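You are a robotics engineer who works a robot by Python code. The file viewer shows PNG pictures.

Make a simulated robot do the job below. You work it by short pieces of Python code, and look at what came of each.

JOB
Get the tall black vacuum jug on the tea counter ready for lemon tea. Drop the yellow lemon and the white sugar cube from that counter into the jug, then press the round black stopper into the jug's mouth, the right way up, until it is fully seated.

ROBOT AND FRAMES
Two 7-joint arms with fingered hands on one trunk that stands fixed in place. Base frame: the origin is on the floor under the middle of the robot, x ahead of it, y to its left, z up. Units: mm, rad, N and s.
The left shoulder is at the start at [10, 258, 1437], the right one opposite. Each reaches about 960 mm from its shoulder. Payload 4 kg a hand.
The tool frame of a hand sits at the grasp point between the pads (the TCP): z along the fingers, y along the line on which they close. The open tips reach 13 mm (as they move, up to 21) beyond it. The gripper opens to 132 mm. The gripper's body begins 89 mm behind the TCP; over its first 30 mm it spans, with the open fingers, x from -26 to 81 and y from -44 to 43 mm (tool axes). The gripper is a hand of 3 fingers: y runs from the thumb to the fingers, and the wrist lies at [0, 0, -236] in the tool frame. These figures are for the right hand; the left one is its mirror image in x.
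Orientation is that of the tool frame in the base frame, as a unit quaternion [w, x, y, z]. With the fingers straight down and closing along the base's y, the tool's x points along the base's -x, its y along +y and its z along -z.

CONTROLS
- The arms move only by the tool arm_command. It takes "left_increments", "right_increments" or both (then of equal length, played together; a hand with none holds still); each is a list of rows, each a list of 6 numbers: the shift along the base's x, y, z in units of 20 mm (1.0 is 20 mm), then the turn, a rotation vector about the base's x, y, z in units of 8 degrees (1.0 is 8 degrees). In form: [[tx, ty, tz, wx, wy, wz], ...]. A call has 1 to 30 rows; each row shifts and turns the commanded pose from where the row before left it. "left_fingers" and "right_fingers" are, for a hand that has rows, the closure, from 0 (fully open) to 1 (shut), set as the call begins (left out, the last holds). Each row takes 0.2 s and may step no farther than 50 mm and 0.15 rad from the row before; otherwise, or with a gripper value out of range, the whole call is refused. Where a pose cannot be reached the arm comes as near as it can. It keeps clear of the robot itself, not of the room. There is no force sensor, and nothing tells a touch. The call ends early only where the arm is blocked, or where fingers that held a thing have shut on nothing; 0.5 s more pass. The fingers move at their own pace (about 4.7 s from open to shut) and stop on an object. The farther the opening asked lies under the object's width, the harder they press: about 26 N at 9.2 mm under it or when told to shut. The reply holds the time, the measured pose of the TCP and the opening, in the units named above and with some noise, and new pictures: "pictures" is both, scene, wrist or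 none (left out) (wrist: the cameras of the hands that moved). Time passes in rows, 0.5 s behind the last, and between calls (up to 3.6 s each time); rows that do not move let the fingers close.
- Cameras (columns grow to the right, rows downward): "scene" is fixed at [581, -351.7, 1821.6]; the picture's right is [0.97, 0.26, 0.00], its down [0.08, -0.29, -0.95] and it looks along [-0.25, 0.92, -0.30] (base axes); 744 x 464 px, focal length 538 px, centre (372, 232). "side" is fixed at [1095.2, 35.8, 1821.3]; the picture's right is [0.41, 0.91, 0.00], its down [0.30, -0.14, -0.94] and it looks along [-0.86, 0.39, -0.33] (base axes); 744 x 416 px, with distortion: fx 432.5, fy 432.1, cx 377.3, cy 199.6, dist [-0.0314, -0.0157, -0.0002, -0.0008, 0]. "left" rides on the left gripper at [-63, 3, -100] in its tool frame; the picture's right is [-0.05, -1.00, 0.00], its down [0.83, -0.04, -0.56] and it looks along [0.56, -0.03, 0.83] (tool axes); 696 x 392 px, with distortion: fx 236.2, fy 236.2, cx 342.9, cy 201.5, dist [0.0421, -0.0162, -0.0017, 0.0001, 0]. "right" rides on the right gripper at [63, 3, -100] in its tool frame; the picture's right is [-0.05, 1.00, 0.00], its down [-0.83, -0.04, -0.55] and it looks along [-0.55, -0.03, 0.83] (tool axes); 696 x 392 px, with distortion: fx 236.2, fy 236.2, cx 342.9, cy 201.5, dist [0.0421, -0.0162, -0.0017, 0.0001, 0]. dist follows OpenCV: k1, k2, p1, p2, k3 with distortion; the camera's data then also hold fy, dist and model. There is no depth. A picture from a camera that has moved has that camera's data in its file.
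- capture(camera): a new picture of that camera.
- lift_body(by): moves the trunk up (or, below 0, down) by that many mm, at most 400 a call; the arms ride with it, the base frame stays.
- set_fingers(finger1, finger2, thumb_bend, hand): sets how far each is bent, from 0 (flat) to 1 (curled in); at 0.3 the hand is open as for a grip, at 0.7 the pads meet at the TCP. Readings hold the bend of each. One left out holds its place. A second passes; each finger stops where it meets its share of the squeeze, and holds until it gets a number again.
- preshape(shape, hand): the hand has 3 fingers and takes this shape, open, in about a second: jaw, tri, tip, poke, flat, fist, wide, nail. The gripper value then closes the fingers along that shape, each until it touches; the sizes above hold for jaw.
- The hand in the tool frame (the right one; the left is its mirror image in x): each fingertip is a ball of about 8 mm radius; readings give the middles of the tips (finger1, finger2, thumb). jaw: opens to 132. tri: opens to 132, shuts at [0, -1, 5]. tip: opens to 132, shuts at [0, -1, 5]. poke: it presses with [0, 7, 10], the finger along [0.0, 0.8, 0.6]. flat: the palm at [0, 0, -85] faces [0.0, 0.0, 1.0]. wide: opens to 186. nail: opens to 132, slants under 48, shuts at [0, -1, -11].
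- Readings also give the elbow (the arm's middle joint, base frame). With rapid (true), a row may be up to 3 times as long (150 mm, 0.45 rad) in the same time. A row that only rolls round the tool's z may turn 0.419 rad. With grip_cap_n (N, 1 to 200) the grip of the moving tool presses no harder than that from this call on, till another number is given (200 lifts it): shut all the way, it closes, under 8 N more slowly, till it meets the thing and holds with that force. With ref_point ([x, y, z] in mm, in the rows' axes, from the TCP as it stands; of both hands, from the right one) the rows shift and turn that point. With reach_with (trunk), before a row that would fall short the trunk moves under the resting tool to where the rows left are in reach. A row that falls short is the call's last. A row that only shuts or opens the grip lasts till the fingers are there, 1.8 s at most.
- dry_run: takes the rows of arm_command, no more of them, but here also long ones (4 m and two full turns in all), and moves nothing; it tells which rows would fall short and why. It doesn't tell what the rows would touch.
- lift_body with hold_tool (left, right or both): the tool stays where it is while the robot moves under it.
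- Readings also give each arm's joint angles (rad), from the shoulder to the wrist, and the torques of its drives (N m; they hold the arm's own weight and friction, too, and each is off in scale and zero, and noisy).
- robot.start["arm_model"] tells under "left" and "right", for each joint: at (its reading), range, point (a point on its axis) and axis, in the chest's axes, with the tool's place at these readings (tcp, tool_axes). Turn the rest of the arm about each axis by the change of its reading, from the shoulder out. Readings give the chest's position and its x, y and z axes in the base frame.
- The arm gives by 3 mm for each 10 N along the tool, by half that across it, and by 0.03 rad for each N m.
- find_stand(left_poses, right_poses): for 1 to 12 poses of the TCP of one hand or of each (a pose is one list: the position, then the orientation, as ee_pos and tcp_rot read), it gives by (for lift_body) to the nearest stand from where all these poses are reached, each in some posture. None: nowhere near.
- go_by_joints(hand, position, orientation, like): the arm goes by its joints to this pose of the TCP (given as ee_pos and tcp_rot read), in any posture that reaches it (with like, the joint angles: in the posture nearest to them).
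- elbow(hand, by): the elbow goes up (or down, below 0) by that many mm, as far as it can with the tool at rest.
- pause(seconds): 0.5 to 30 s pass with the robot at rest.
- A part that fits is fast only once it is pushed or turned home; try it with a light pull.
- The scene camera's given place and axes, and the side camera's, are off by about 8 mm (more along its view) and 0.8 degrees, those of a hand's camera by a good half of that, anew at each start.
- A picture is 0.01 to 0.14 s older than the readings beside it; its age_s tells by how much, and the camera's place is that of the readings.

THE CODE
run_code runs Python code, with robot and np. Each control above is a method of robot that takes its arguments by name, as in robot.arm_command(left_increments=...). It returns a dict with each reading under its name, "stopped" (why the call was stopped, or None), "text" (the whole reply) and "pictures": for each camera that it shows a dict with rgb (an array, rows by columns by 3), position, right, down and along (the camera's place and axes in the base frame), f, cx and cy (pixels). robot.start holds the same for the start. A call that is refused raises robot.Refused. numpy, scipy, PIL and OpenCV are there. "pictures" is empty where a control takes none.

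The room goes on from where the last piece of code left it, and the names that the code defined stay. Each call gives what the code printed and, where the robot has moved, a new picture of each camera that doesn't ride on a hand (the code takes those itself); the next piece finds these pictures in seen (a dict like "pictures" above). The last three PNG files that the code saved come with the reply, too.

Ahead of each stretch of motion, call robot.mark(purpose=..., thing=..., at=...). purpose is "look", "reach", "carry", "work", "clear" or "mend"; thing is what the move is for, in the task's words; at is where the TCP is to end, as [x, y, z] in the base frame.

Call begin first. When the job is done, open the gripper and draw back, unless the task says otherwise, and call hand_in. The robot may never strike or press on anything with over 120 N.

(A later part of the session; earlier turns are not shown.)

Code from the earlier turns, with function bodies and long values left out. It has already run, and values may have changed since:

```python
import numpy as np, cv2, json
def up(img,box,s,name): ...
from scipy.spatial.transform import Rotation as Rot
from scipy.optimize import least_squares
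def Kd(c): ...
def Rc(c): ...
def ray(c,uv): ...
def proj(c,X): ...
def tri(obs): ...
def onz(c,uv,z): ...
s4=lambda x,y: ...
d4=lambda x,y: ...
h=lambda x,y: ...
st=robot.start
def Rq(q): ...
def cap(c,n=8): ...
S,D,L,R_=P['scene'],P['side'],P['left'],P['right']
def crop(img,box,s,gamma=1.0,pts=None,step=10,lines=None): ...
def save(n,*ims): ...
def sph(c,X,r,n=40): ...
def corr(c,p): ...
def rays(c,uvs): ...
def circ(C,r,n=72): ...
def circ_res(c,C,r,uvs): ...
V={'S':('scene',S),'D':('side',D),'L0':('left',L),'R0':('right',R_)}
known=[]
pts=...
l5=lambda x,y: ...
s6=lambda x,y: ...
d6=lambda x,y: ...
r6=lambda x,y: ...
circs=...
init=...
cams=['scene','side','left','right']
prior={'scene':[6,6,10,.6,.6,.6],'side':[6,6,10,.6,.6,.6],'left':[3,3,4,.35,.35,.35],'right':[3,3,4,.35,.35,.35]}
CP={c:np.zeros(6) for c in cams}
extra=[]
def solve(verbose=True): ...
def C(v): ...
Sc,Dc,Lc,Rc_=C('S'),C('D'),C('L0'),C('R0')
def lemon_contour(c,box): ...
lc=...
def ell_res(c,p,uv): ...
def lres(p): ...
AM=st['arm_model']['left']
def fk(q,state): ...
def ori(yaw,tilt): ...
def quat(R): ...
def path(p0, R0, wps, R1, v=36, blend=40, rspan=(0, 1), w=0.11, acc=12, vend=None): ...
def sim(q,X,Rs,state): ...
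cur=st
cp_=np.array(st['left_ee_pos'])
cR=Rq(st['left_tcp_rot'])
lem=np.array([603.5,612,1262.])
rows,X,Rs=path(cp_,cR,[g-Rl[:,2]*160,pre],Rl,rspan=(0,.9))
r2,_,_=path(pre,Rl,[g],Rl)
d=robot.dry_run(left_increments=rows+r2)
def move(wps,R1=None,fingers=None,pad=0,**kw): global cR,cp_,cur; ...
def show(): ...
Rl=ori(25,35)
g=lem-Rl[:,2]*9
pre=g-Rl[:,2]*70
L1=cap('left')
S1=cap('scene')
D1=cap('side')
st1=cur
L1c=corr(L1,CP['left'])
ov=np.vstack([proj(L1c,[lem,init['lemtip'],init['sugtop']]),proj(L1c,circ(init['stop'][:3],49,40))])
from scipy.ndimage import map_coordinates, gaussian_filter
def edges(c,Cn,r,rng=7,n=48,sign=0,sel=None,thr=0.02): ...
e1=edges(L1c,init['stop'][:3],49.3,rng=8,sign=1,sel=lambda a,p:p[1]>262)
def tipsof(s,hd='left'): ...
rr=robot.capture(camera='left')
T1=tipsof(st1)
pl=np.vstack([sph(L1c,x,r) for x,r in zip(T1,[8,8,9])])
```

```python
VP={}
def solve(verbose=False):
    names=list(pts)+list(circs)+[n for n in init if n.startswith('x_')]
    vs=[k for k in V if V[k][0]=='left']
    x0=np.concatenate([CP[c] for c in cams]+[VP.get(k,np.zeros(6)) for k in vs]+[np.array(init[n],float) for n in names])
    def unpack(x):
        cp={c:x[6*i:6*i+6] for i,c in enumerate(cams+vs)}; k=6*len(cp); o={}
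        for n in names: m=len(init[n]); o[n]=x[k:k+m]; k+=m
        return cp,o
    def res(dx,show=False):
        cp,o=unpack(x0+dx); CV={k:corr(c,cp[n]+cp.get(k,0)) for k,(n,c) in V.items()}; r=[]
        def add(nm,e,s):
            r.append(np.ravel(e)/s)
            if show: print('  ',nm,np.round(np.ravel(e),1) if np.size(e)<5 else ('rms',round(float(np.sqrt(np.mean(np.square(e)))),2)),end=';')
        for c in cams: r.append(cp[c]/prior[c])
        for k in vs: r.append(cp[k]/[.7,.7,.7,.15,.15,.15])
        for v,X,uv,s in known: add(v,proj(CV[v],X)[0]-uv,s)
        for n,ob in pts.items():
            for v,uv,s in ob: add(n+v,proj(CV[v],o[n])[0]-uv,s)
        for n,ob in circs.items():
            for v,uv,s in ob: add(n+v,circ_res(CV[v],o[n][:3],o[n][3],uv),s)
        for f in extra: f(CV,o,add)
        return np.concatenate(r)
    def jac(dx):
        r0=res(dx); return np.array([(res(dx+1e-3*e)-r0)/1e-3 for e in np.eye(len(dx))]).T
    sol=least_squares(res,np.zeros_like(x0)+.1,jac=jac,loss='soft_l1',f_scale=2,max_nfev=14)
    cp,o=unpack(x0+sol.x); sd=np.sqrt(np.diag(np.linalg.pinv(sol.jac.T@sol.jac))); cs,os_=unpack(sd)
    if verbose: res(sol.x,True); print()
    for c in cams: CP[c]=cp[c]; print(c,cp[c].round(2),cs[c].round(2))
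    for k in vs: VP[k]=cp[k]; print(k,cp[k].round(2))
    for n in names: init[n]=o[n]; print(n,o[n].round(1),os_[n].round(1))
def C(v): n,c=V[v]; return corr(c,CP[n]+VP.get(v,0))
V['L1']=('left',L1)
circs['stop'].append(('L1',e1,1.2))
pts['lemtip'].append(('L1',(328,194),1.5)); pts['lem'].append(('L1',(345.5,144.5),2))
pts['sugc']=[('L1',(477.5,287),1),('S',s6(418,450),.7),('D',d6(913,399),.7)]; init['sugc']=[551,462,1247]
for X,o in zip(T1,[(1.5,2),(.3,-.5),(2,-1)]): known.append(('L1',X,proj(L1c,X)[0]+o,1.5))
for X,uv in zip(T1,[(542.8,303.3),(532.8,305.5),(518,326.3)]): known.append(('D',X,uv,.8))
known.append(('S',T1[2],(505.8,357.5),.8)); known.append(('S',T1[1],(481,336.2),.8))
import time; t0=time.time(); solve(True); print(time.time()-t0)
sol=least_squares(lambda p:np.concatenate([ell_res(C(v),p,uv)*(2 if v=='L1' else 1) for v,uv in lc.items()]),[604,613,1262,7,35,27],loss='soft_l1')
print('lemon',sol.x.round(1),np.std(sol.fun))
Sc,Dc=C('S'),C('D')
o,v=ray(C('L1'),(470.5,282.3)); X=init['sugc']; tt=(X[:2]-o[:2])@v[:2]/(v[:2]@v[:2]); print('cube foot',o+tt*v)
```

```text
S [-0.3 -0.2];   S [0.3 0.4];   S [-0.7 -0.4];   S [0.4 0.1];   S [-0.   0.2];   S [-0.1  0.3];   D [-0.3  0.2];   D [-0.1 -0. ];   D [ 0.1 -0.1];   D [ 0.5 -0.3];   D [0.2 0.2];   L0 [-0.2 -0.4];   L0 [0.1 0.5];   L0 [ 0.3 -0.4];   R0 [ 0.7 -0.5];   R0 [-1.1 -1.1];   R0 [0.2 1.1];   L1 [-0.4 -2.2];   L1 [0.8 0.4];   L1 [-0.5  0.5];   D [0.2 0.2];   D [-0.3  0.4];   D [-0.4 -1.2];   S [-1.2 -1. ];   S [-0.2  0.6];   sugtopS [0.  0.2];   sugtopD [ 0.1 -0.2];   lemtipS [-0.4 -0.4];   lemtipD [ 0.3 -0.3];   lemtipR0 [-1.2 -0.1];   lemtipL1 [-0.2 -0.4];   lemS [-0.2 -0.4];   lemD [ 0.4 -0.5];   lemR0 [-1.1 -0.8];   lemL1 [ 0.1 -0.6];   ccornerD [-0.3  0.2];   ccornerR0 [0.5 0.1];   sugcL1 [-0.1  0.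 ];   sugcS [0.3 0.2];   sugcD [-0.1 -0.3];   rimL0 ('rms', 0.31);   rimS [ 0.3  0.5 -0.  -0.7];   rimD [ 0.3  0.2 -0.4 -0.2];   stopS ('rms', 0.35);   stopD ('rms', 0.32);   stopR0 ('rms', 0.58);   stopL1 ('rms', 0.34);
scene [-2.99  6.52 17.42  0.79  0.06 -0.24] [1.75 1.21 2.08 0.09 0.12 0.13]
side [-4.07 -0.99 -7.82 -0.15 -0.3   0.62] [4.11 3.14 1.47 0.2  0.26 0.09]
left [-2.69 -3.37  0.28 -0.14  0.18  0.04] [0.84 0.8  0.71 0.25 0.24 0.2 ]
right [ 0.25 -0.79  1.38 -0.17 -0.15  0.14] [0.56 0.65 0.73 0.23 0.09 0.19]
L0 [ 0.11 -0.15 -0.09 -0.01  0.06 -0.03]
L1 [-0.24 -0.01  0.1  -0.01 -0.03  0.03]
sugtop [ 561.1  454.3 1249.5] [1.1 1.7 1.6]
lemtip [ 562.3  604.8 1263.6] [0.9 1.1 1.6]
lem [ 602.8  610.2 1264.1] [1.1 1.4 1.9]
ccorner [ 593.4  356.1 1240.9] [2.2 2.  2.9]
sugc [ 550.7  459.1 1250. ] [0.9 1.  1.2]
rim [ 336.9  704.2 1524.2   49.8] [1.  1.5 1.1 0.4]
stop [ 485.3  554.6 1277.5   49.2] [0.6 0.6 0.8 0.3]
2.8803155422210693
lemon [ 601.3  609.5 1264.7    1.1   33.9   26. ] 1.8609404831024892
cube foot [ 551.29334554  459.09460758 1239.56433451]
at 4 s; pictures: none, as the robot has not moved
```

```python
lem=np.array([602.7,610,1264.2]); g=lem-Rl[:,2]*2+Rl[:,1]*0.5
robot.mark(purpose="reach",thing="yellow lemon",at=list(map(float,g)))
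move([g],v=24,acc=10)
def grip(f,cap_n=None,n=1):
    global cur
    kw={} if cap_n is None else {'grip_cap_n':cap_n}
    cur=robot.arm_command(left_increments=[[0.]*6]*n,left_fingers=f,**kw); show()
grip(1.0,14)
L2=cap('left',4); S2=cap('scene',4); D2=cap('side',4); st2=cur
save('a.png',crop(L2['rgb'],(0,0,696,392),2,.8,step=50))
save('b.png',crop(S2['rgb'],(445,280,560,400),6,.6),crop(D2['rgb'],(480,265,590,380),6,.6))
```

```text
t 6.1 stop None pos [600.7, 609.8, 1268.5] cmd [ 601.4  610.  1265.8] rot err [ 0.05 -0.04 -0.16]
  open 76.9 [0.47, 0.47, 0.47] [[-12.3, 46.1, 6.4], [12.2, 45.7, 6.1], [0.3, -48.3, 3.3]]
  q [2.372, 0.054, 2.416, 1.773, 1.499, 0.452, -2.915] tau [23.66, -5.21, -4.39, -7.6, 0.6, 0.0, -0.01] elbow [263.0, 296.9, 1661.9] chest [-26.6, 2.8, 1436.1]
t 8.3 stop None pos [600.3, 609.0, 1267.9] cmd [ 601.4  610.  1265.8] rot err [-0.01  0.21 -0.16]
  open 41.2 [0.58, 0.57, 0.58] [[-11.7, 27.0, 5.0], [11.4, 30.2, 5.4], [-0.4, -28.6, 4.3]]
  q [2.372, 0.054, 2.417, 1.775, 1.501, 0.45, -2.918] tau [25.71, -5.29, -4.36, -7.58, 0.91, -0.19, -0.07] elbow [263.0, 296.9, 1661.9] chest [-26.4, 2.3, 1436.1]
at 8 s; pictures: scene, side, a.png, b.png
```

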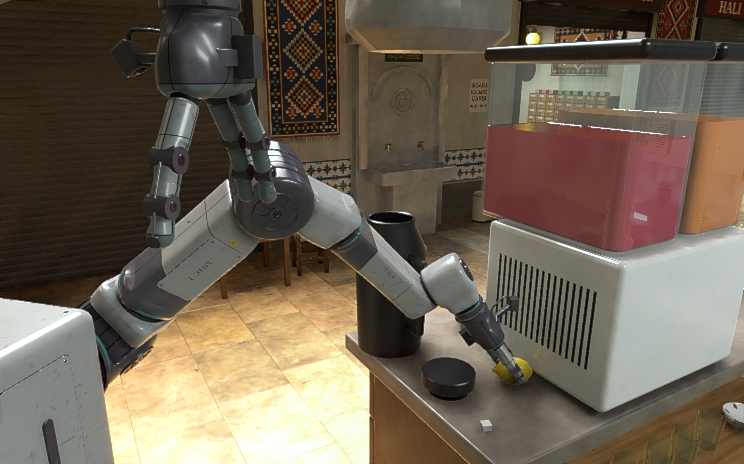

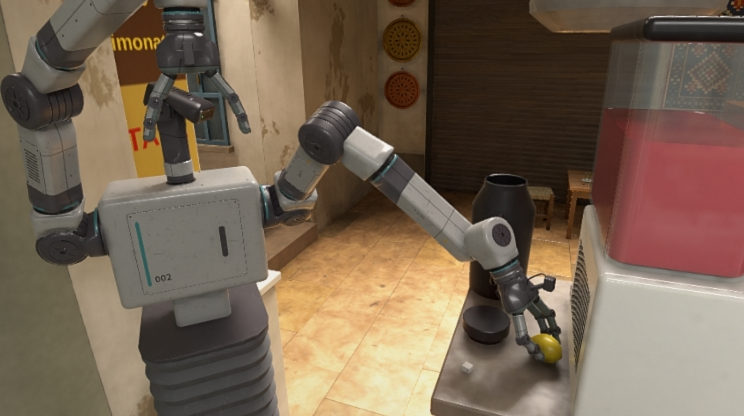

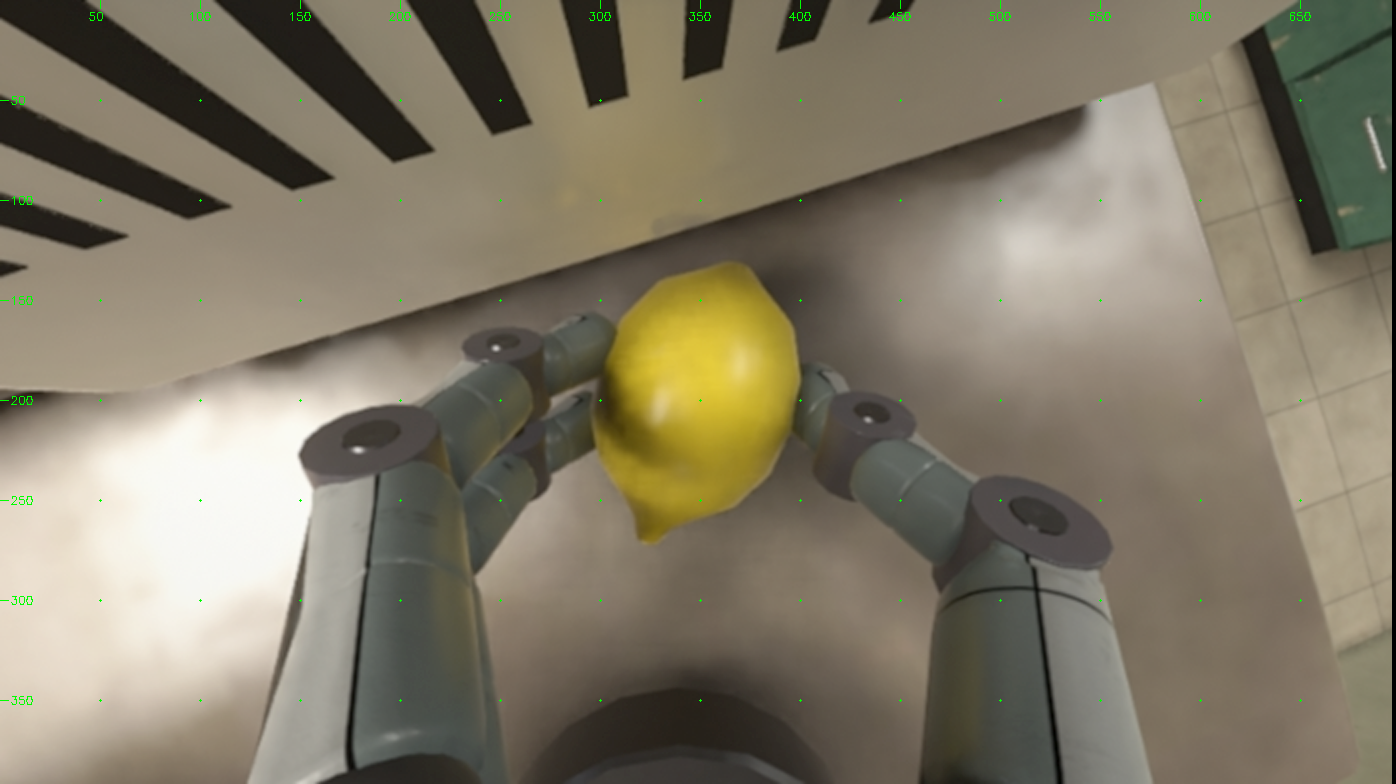

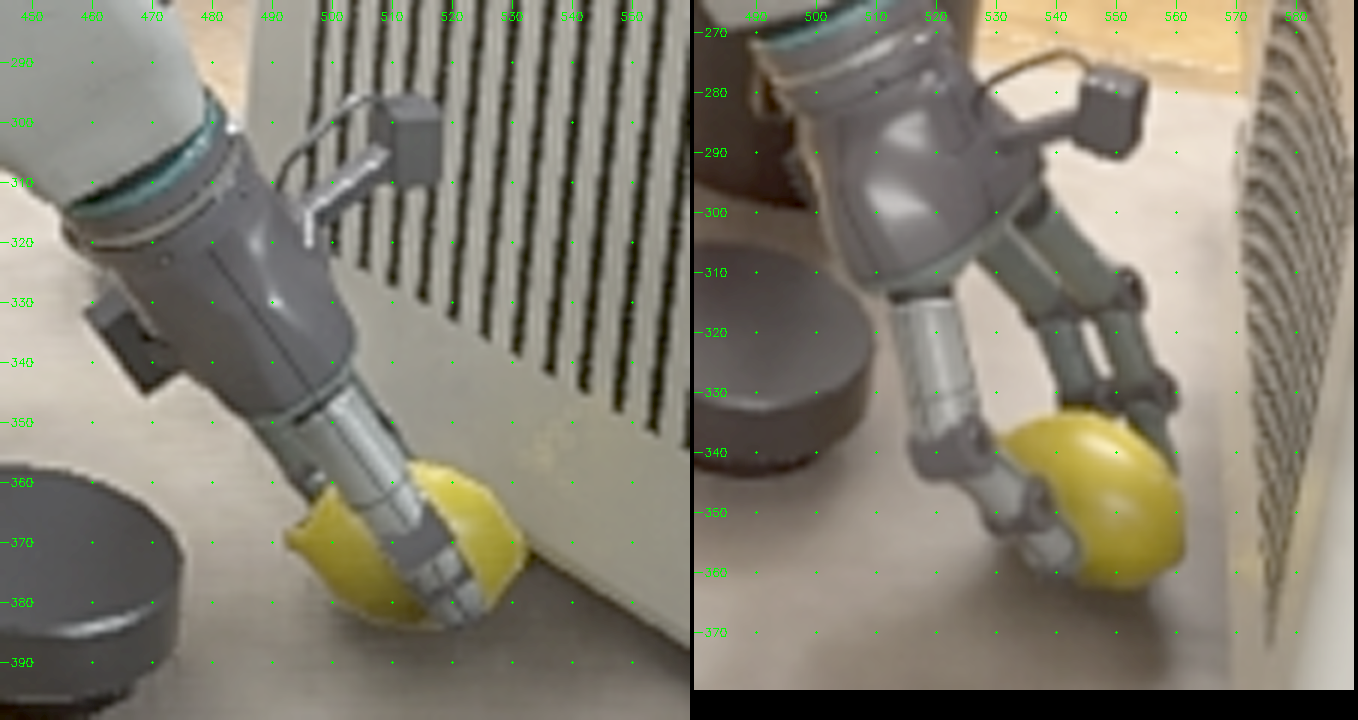

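```python
rim=init['rim'][:3].copy(); Rv=ori(23,0)
above=rim+[0,0,62]
wps=[cp_+[-12,-10,55],[490,610,1610],[rim[0]+25,rim[1]-15,1612],above]
rows,X,Rs=path(cp_,cR,wps,Rv,blend=[40,90,30],rspan=(.2,.95))
for x,Rr,o in zip(X,Rs,sim(cur['left_joint angles'],X,Rs,cur)):
    cam=x+Rr@[-84,20,-110]
    print(x.round(),o[0].round(2),o[1].round(),o[2].round(),round(o[3],4),'wall',round(903-(cam[0]+cam[1])/2**.5),'jug',round(np.linalg.norm(x[:2]-rim[:2])))
print(robot.dry_run(left_increments=rows)['text'])
```

```text
[ 601.  610. 1266.] [ 2.36  0.06  2.42  1.76  1.51  0.45 -2.92] [ 266.  302. 1659.] [ 479.  553. 1459.] 0.0 wall 34 jug 281
[ 600.  609. 1273.] [ 2.37  0.05  2.41  1.77  1.49  0.46 -2.9 ] [ 264.  298. 1662.] [ 477.  552. 1466.] 0.0 wall 36 jug 280
[ 596.  606. 1290.] [ 2.4   0.03  2.38  1.78  1.45  0.49 -2.86] [ 258.  289. 1670.] [ 473.  548. 1484.] 0.0 wall 41 jug 277
[ 589.  602. 1319.] [ 2.44 -0.02  2.33  1.8   1.38  0.54 -2.79] [ 249.  276. 1681.] [ 466.  545. 1513.] 0.0 wall 49 jug 272
[ 578.  601. 1353.] [ 2.48 -0.06  2.28  1.81  1.31  0.61 -2.73] [ 237.  263. 1692.] [ 456.  544. 1546.] 0.0 wall 57 jug 263
[ 567.  602. 1386.] [ 2.5  -0.09  2.2   1.79  1.22  0.7  -2.65] [ 229.  252. 1699.] [ 447.  546. 1581.] 0.0 wall 62 jug 252
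[ 556.  603. 1418.] [ 2.51 -0.12  2.12  1.74  1.12  0.83 -2.56] [ 225.  246. 1702.] [ 443.  551. 1620.] 0.0 wall 64 jug 241
[ 545.  604. 1451.] [ 2.52 -0.12  2.05  1.67  1.03  0.96 -2.48] [ 222.  245. 1705.] [ 441.  557. 1658.] 0.0 wall 64 jug 230
[ 533.  606. 1484.] [ 2.52 -0.11  1.98  1.57  0.94  1.11 -2.41] [ 220.  249. 1706.] [ 441.  563. 1698.] 0.0 wall 64 jug 220
[ 522.  607. 1517.] [ 2.52 -0.08  1.93  1.45  0.87  1.25 -2.36] [ 219.  260. 1707.] [ 442.  570. 1737.] 0.0 wall 63 jug 209
[ 509.  609. 1549.] [ 2.52 -0.04  1.88  1.31  0.81  1.41 -2.31] [ 217.  276. 1708.] [ 443.  579. 1774.] 0.0 wall 63 jug 197
[ 491.  615. 1578.] [ 2.53  0.02  1.83  1.17  0.76  1.55 -2.29] [ 214.  297. 1709.] [ 438.  591. 1807.] 0.0 wall 63 jug 178
[ 467.  626. 1600.] [ 2.54  0.09  1.79  1.04  0.71  1.68 -2.29] [ 208.  320. 1708.] [ 427.  609. 1832.] 0.0 wall 65 jug 151
[ 438.  643. 1610.] [ 2.55  0.15  1.75  0.96  0.67  1.77 -2.32] [ 201.  341. 1708.] [ 411.  631. 1844.] 0.0 wall 67 jug 118
[ 408.  661. 1611.] [ 2.56  0.2   1.72  0.92  0.63  1.83 -2.36] [ 194.  358. 1707.] [ 393.  654. 1847.] 0.0 wall 69 jug 83
[ 378.  679. 1611.] [ 2.58  0.25  1.68  0.89  0.58  1.86 -2.41] [ 186.  374. 1706.] [ 373.  676. 1847.] 0.0 wall 73 jug 49
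[ 354.  694. 1602.] [ 2.59  0.27  1.66  0.92  0.55  1.86 -2.47] [ 181.  379. 1707.] [ 354.  694. 1838.] 0.0 wall 77 jug 20
[ 341.  701. 1591.] [ 2.61  0.26  1.66  0.98  0.53  1.82 -2.5 ] [ 178.  377. 1710.] [ 341.  702. 1827.] 0.0 wall 80 jug 5
[ 337.  704. 1586.] [ 2.61  0.26  1.66  1.    0.52  1.8  -2.51] [ 177.  376. 1711.] [ 337.  704. 1822.] 0.0 wall 81 jug 0
every row is in reach
left fingertips at the last pose, as now bent (base frame): [[336.0, 733.0, 1584.0], [313.0, 727.0, 1584.0], [347.0, 677.0, 1585.0]]
at 8 s; pictures: scene, side
```

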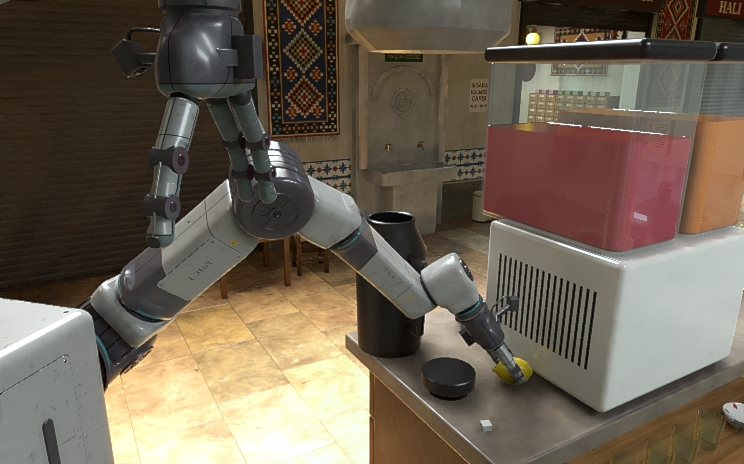

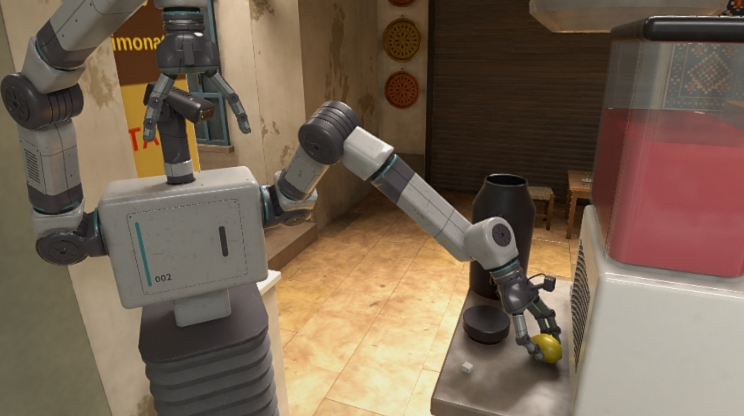

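```python
above=rim+[0,0,52]
robot.mark(purpose="carry",thing="yellow lemon",at=list(map(float,rim+[0,0,20])))
move([cp_+[-12,-10,55],[485,615,1598],[rim[0]+20,rim[1]-12,1600],above],Rv,blend=[40,90,30],rspan=(.2,.95))
L3=cap('left'); S3=cap('scene'); D3=cap('side'); st3=cur
L3c=corr(L3,CP['left'])
save('a.png',crop(L3['rgb'],(150,40,550,340),3,.6,proj(L3c,circ(rim,49.8,48)),step=50))
T3=tipsof(st3)
save('b.png',crop(S3['rgb'],(345,140,440,240),7,.6,proj(Sc,T3)),crop(D3['rgb'],(460,105,555,205),7,.6,proj(Dc,T3)))
```

```text
t 12.4 stop None pos [337.1, 704.0, 1579.1] cmd [ 336.9  704.2 1576.2] rot err [-0.02  0.11 -0.04]
  open 41.2 [0.59, 0.57, 0.58] [[-11.7, 27.0, 5.0], [11.7, 28.3, 5.6], [-0.4, -28.6, 4.3]]
  q [2.599, 0.232, 1.646, 1.047, 0.538, 1.784, -2.529] tau [15.96, -11.32, -4.09, -8.28, 1.01, -0.04, -0.04] elbow [177.7, 370.3, 1711.8] chest [-27.4, 3.9, 1436.6]
at 12 s; pictures: scene, side, a.png, b.png
```

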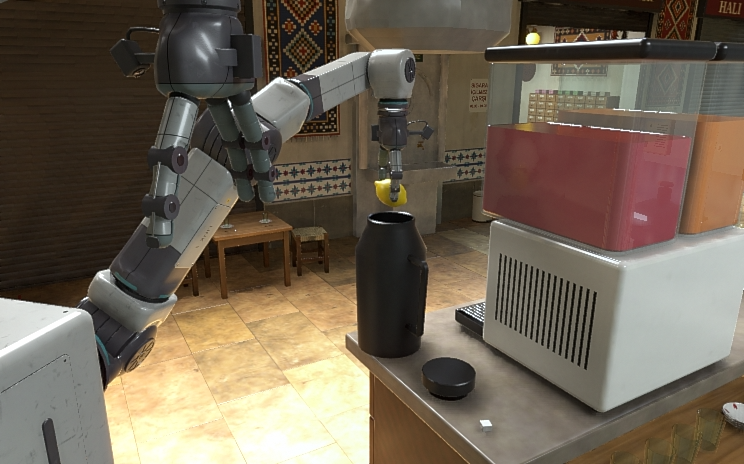

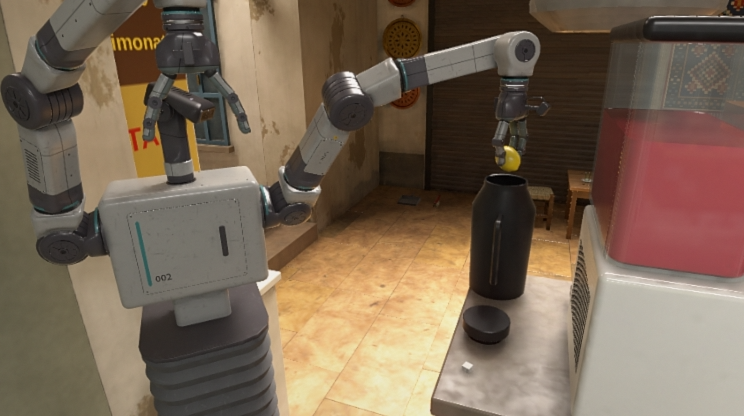

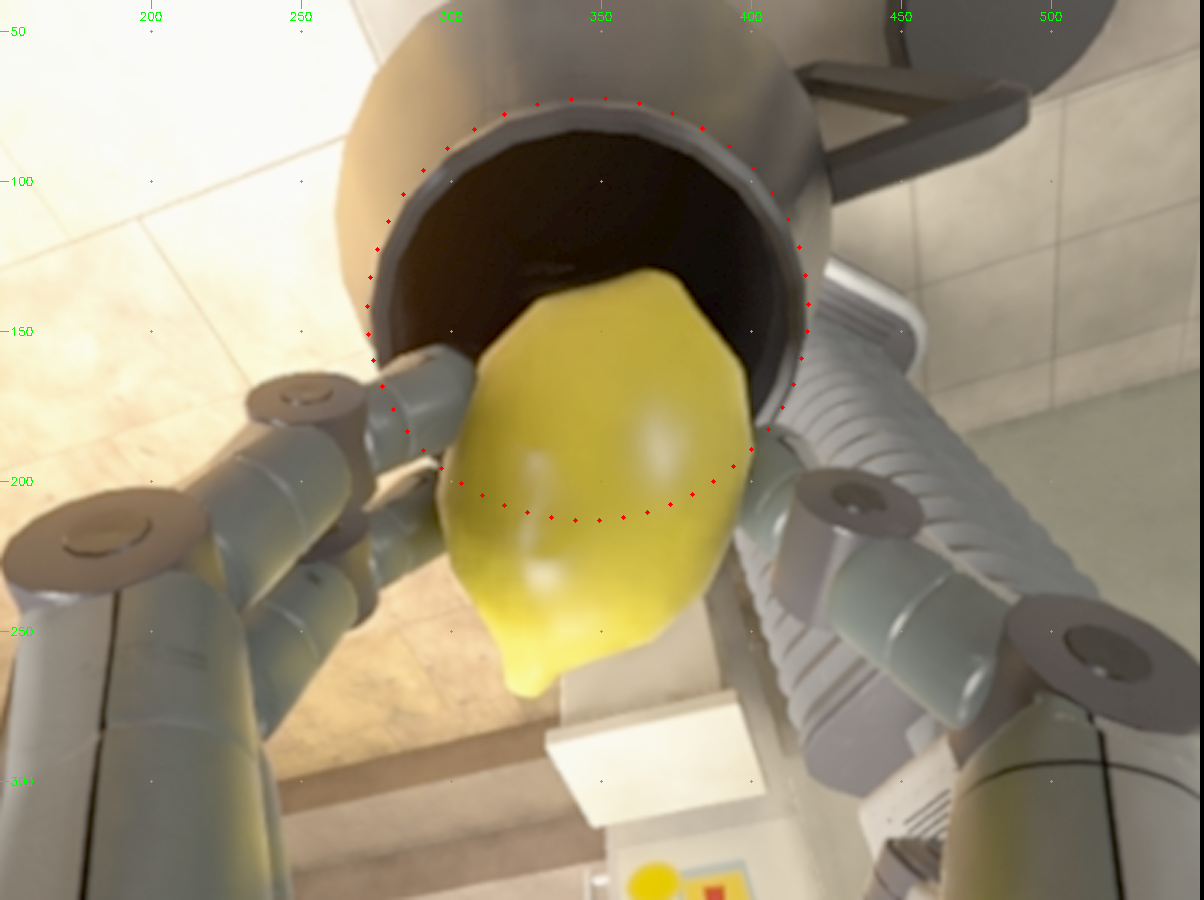

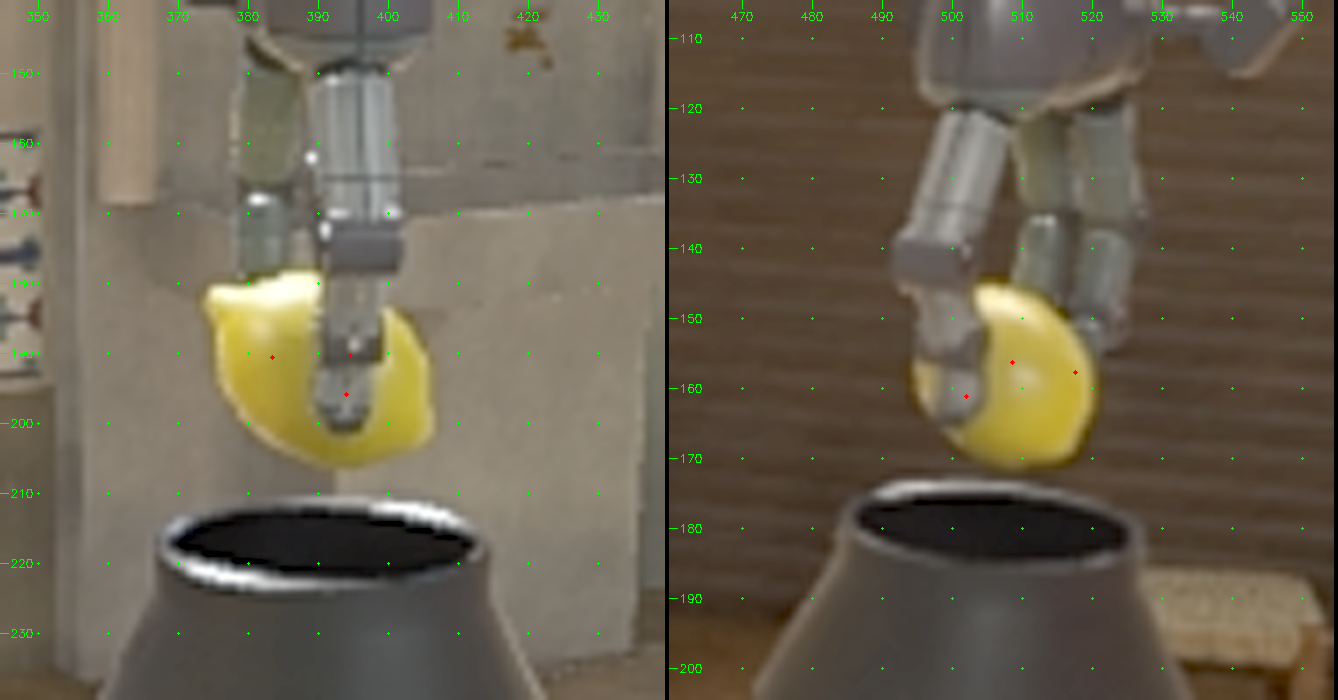

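```python
move([rim+[0,0,17]],v=16,acc=10)
robot.mark(purpose="clear",thing="yellow lemon",at=list(map(float,cp_)))
grip(0.5)
L4=cap('left'); S4=cap('scene'); D4=cap('side'); st4=cur
L4c=corr(L4,CP['left'])
save('a.png',crop(L4['rgb'],(150,40,550,340),3,.5,proj(L4c,circ(rim,49.8,48)),step=50))
T4=tipsof(st4)
save('b.png',crop(S4['rgb'],(345,140,440,240),7,.6,proj(Sc,T4)),crop(D4['rgb'],(460,105,555,205),7,.6,proj(Dc,T4)))
```

```text
t 13.7 stop None pos [336.3, 703.6, 1543.0] cmd [ 336.9  704.2 1541.2] rot err [-0.02  0.11 -0.04]
  open 41.2 [0.59, 0.57, 0.58] [[-11.7, 27.0, 5.0], [11.7, 28.3, 5.6], [-0.4, -28.6, 4.3]]
  q [2.583, 0.195, 1.672, 1.18, 0.539, 1.686, -2.553] tau [16.46, -11.62, -4.13, -8.03, 1.06, -0.06, -0.02] elbow [185.1, 355.0, 1716.1] chest [-27.5, 4.1, 1436.6]
t 15.0 stop None pos [336.4, 703.3, 1542.7] cmd [ 336.9  704.2 1541.2] rot err [-0.02  0.11 -0.04]
  open 64.6 [0.5, 0.5, 0.5] [[-11.9, 40.5, 4.9], [12.3, 41.3, 4.9], [0.0, -42.5, 4.7]]
  q [2.583, 0.194, 1.674, 1.18, 0.539, 1.686, -2.553] tau [15.85, -10.58, -4.22, -7.86, 0.98, 0.01, -0.04] elbow [182.5, 352.9, 1713.5] chest [-27.5, 3.9, 1436.6]
at 15 s; pictures: scene, side, a.png, b.png
```

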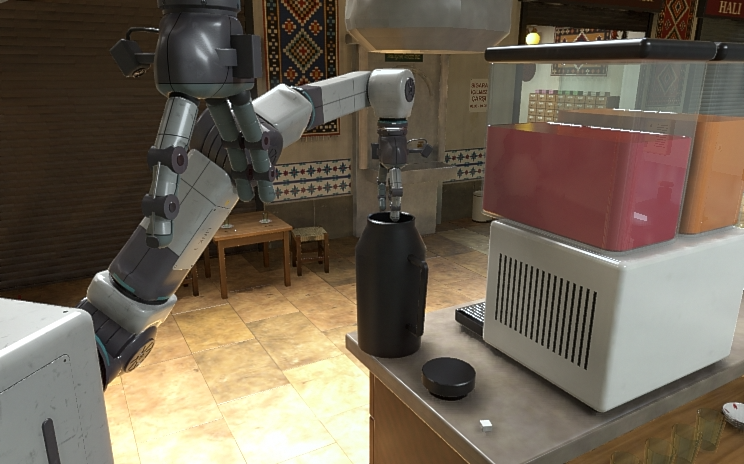

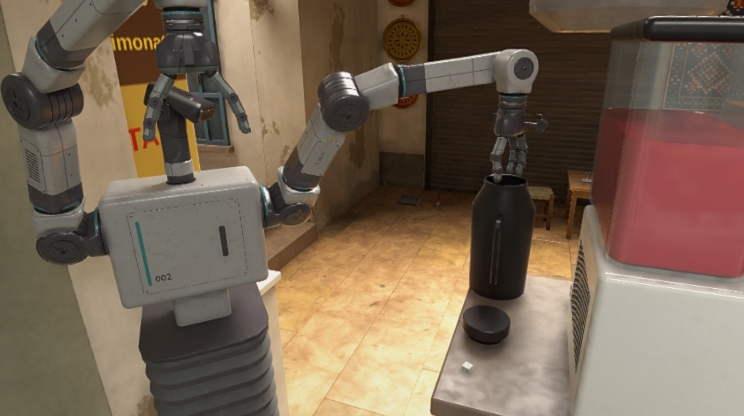

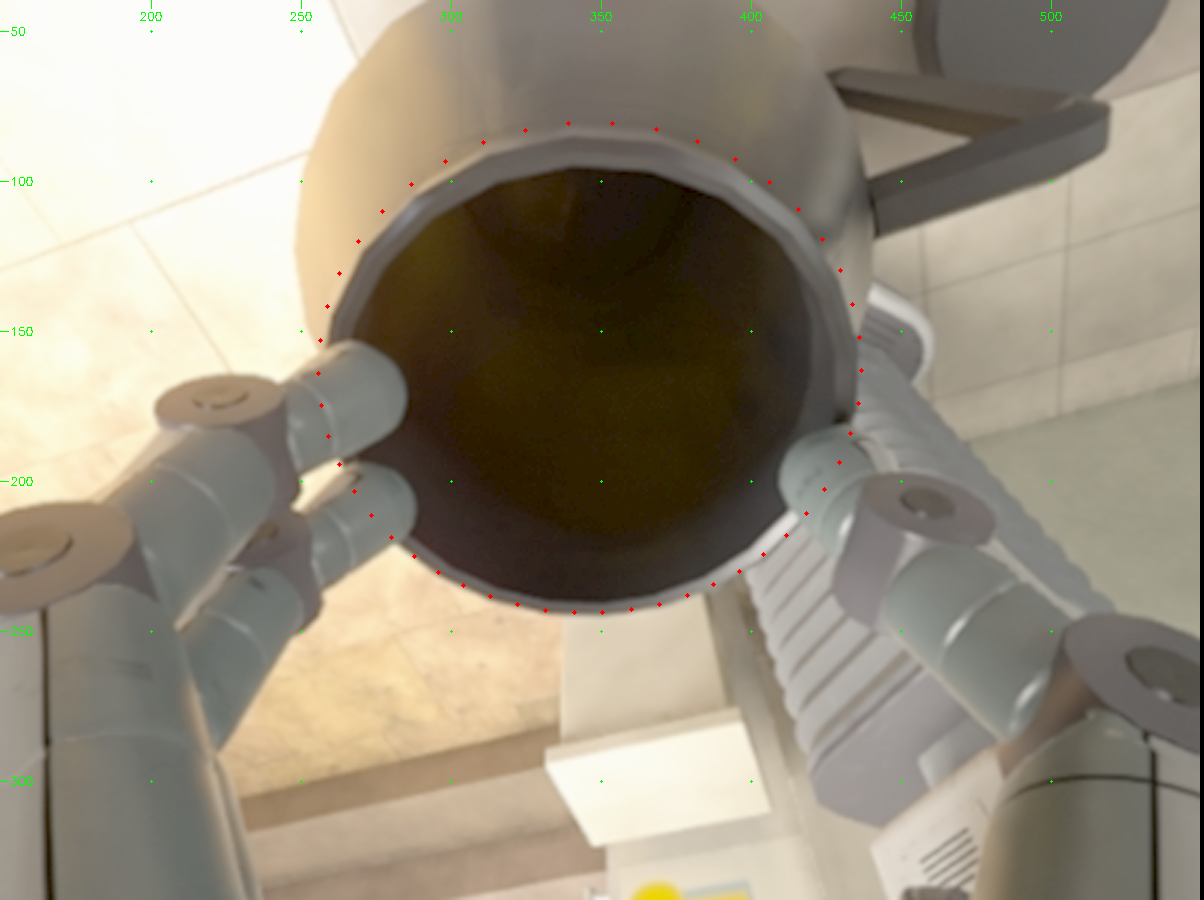

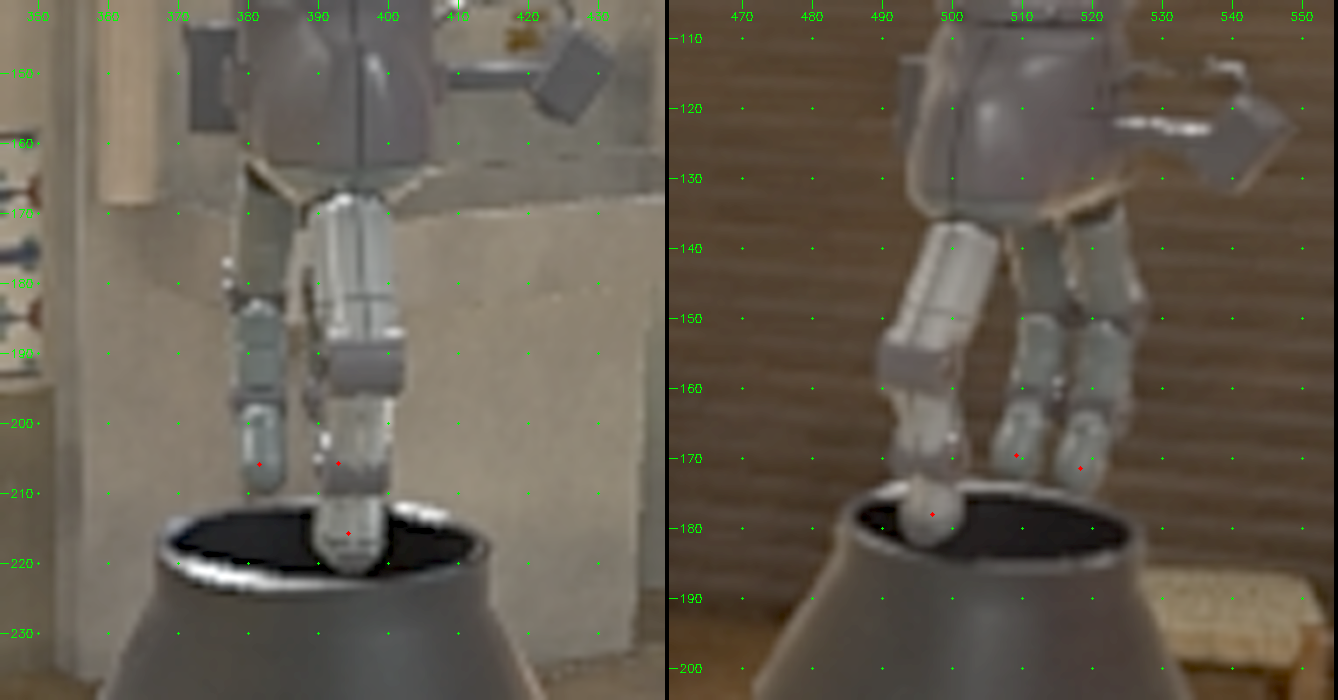

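```python
def shift(a,b,box):
    x0,y0,x1,y1=box; f=lambda i:cv2.cvtColor(i['rgb'][y0:y1,x0:x1],cv2.COLOR_RGB2GRAY).astype(np.float32)
    return cv2.findTransformECC(f(a),f(b),np.eye(2,3,dtype=np.float32),cv2.MOTION_TRANSLATION)[1][:,2].round(2)
print('jug shift px',shift(S,S4,(350,228,432,362)),shift(D,D4,(465,190,540,302)))
a3=lambda x,y:(150+(x+.5)/3-.5,40+(y+.5)/3-.5)
save('a.png',crop(L4['rgb'],(245,70,450,255),6,.55))
save('b.png',crop(L3['rgb'],(260,60,430,200),7,.55))
sug=init['sugtop'].copy()
wps=[cp_+[8,-9,32],[455,572,1565],[sug[0],sug[1],1375],[sug[0],sug[1],1292]]
rows,X,Rs=path(cp_,cR,wps,Rv,blend=[25,70,60])
for x,Rr,o in zip(X,Rs,sim(cur['left_joint angles'],X,Rs,cur)): print(x.round(),o[0].round(2),o[1].round(),'jug',round(np.linalg.norm(x[:2]-rim[:2])))
print(robot.dry_run(left_increments=rows+[[0,0,-2,0,0,0]])['text'])
```

```text
jug shift px [-0.06 -0.08] [-0.04 -0.  ]
[ 337.  704. 1541.] [ 2.58  0.2   1.68  1.18  0.54  1.68 -2.55] [ 188.  358. 1711.] jug 0
[ 339.  702. 1548.] [ 2.58  0.2   1.68  1.16  0.54  1.69 -2.54] [ 188.  359. 1711.] jug 3
[ 345.  695. 1564.] [ 2.58  0.2   1.67  1.12  0.55  1.74 -2.52] [ 187.  358. 1712.] jug 12
[ 365.  673. 1572.] [ 2.57  0.16  1.69  1.12  0.56  1.76 -2.48] [ 194.  345. 1712.] jug 42
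[ 389.  646. 1570.] [ 2.54  0.1   1.72  1.15  0.59  1.76 -2.44] [ 203.  326. 1711.] jug 78
[ 413.  619. 1568.] [ 2.52  0.05  1.75  1.16  0.61  1.76 -2.39] [ 211.  309. 1709.] jug 114
[ 436.  593. 1561.] [ 2.5   0.    1.78  1.19  0.64  1.75 -2.35] [ 220.  292. 1705.] jug 149
[ 458.  569. 1547.] [ 2.47 -0.05  1.81  1.23  0.67  1.73 -2.31] [ 228.  274. 1699.] jug 182
[ 477.  548. 1524.] [ 2.44 -0.1   1.85  1.28  0.7   1.69 -2.28] [ 236.  258. 1692.] jug 210
[ 493.  530. 1497.] [ 2.41 -0.14  1.88  1.33  0.73  1.64 -2.26] [ 244.  243. 1685.] jug 234
[ 508.  513. 1470.] [ 2.38 -0.18  1.92  1.38  0.76  1.59 -2.23] [ 252.  230. 1676.] jug 257
[ 524.  496. 1442.] [ 2.35 -0.21  1.96  1.42  0.8   1.54 -2.21] [ 260.  218. 1666.] jug 280
[ 539.  479. 1414.] [ 2.31 -0.24  1.99  1.44  0.83  1.5  -2.18] [ 267.  209. 1656.] jug 303
[ 551.  465. 1384.] [ 2.28 -0.26  2.03  1.46  0.87  1.45 -2.17] [ 275.  201. 1644.] jug 321
[ 559.  457. 1349.] [ 2.24 -0.27  2.06  1.49  0.9   1.39 -2.16] [ 282.  196. 1633.] jug 332
[ 561.  454. 1318.] [ 2.21 -0.28  2.09  1.53  0.93  1.33 -2.17] [ 288.  194. 1623.] jug 336
[ 561.  454. 1299.] [ 2.19 -0.28  2.11  1.55  0.94  1.3  -2.18] [ 292.  193. 1618.] jug 336
[ 561.  454. 1292.] [ 2.18 -0.28  2.12  1.55  0.95  1.29 -2.19] [ 293.  194. 1615.] jug 336
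every row is in reach
left fingertips at the last pose, as now bent (base frame): [[556.0, 495.0, 1249.0], [533.0, 487.0, 1249.0], [577.0, 415.0, 1250.0]]
at 15 s; pictures: scene, side, a.png, b.png
```

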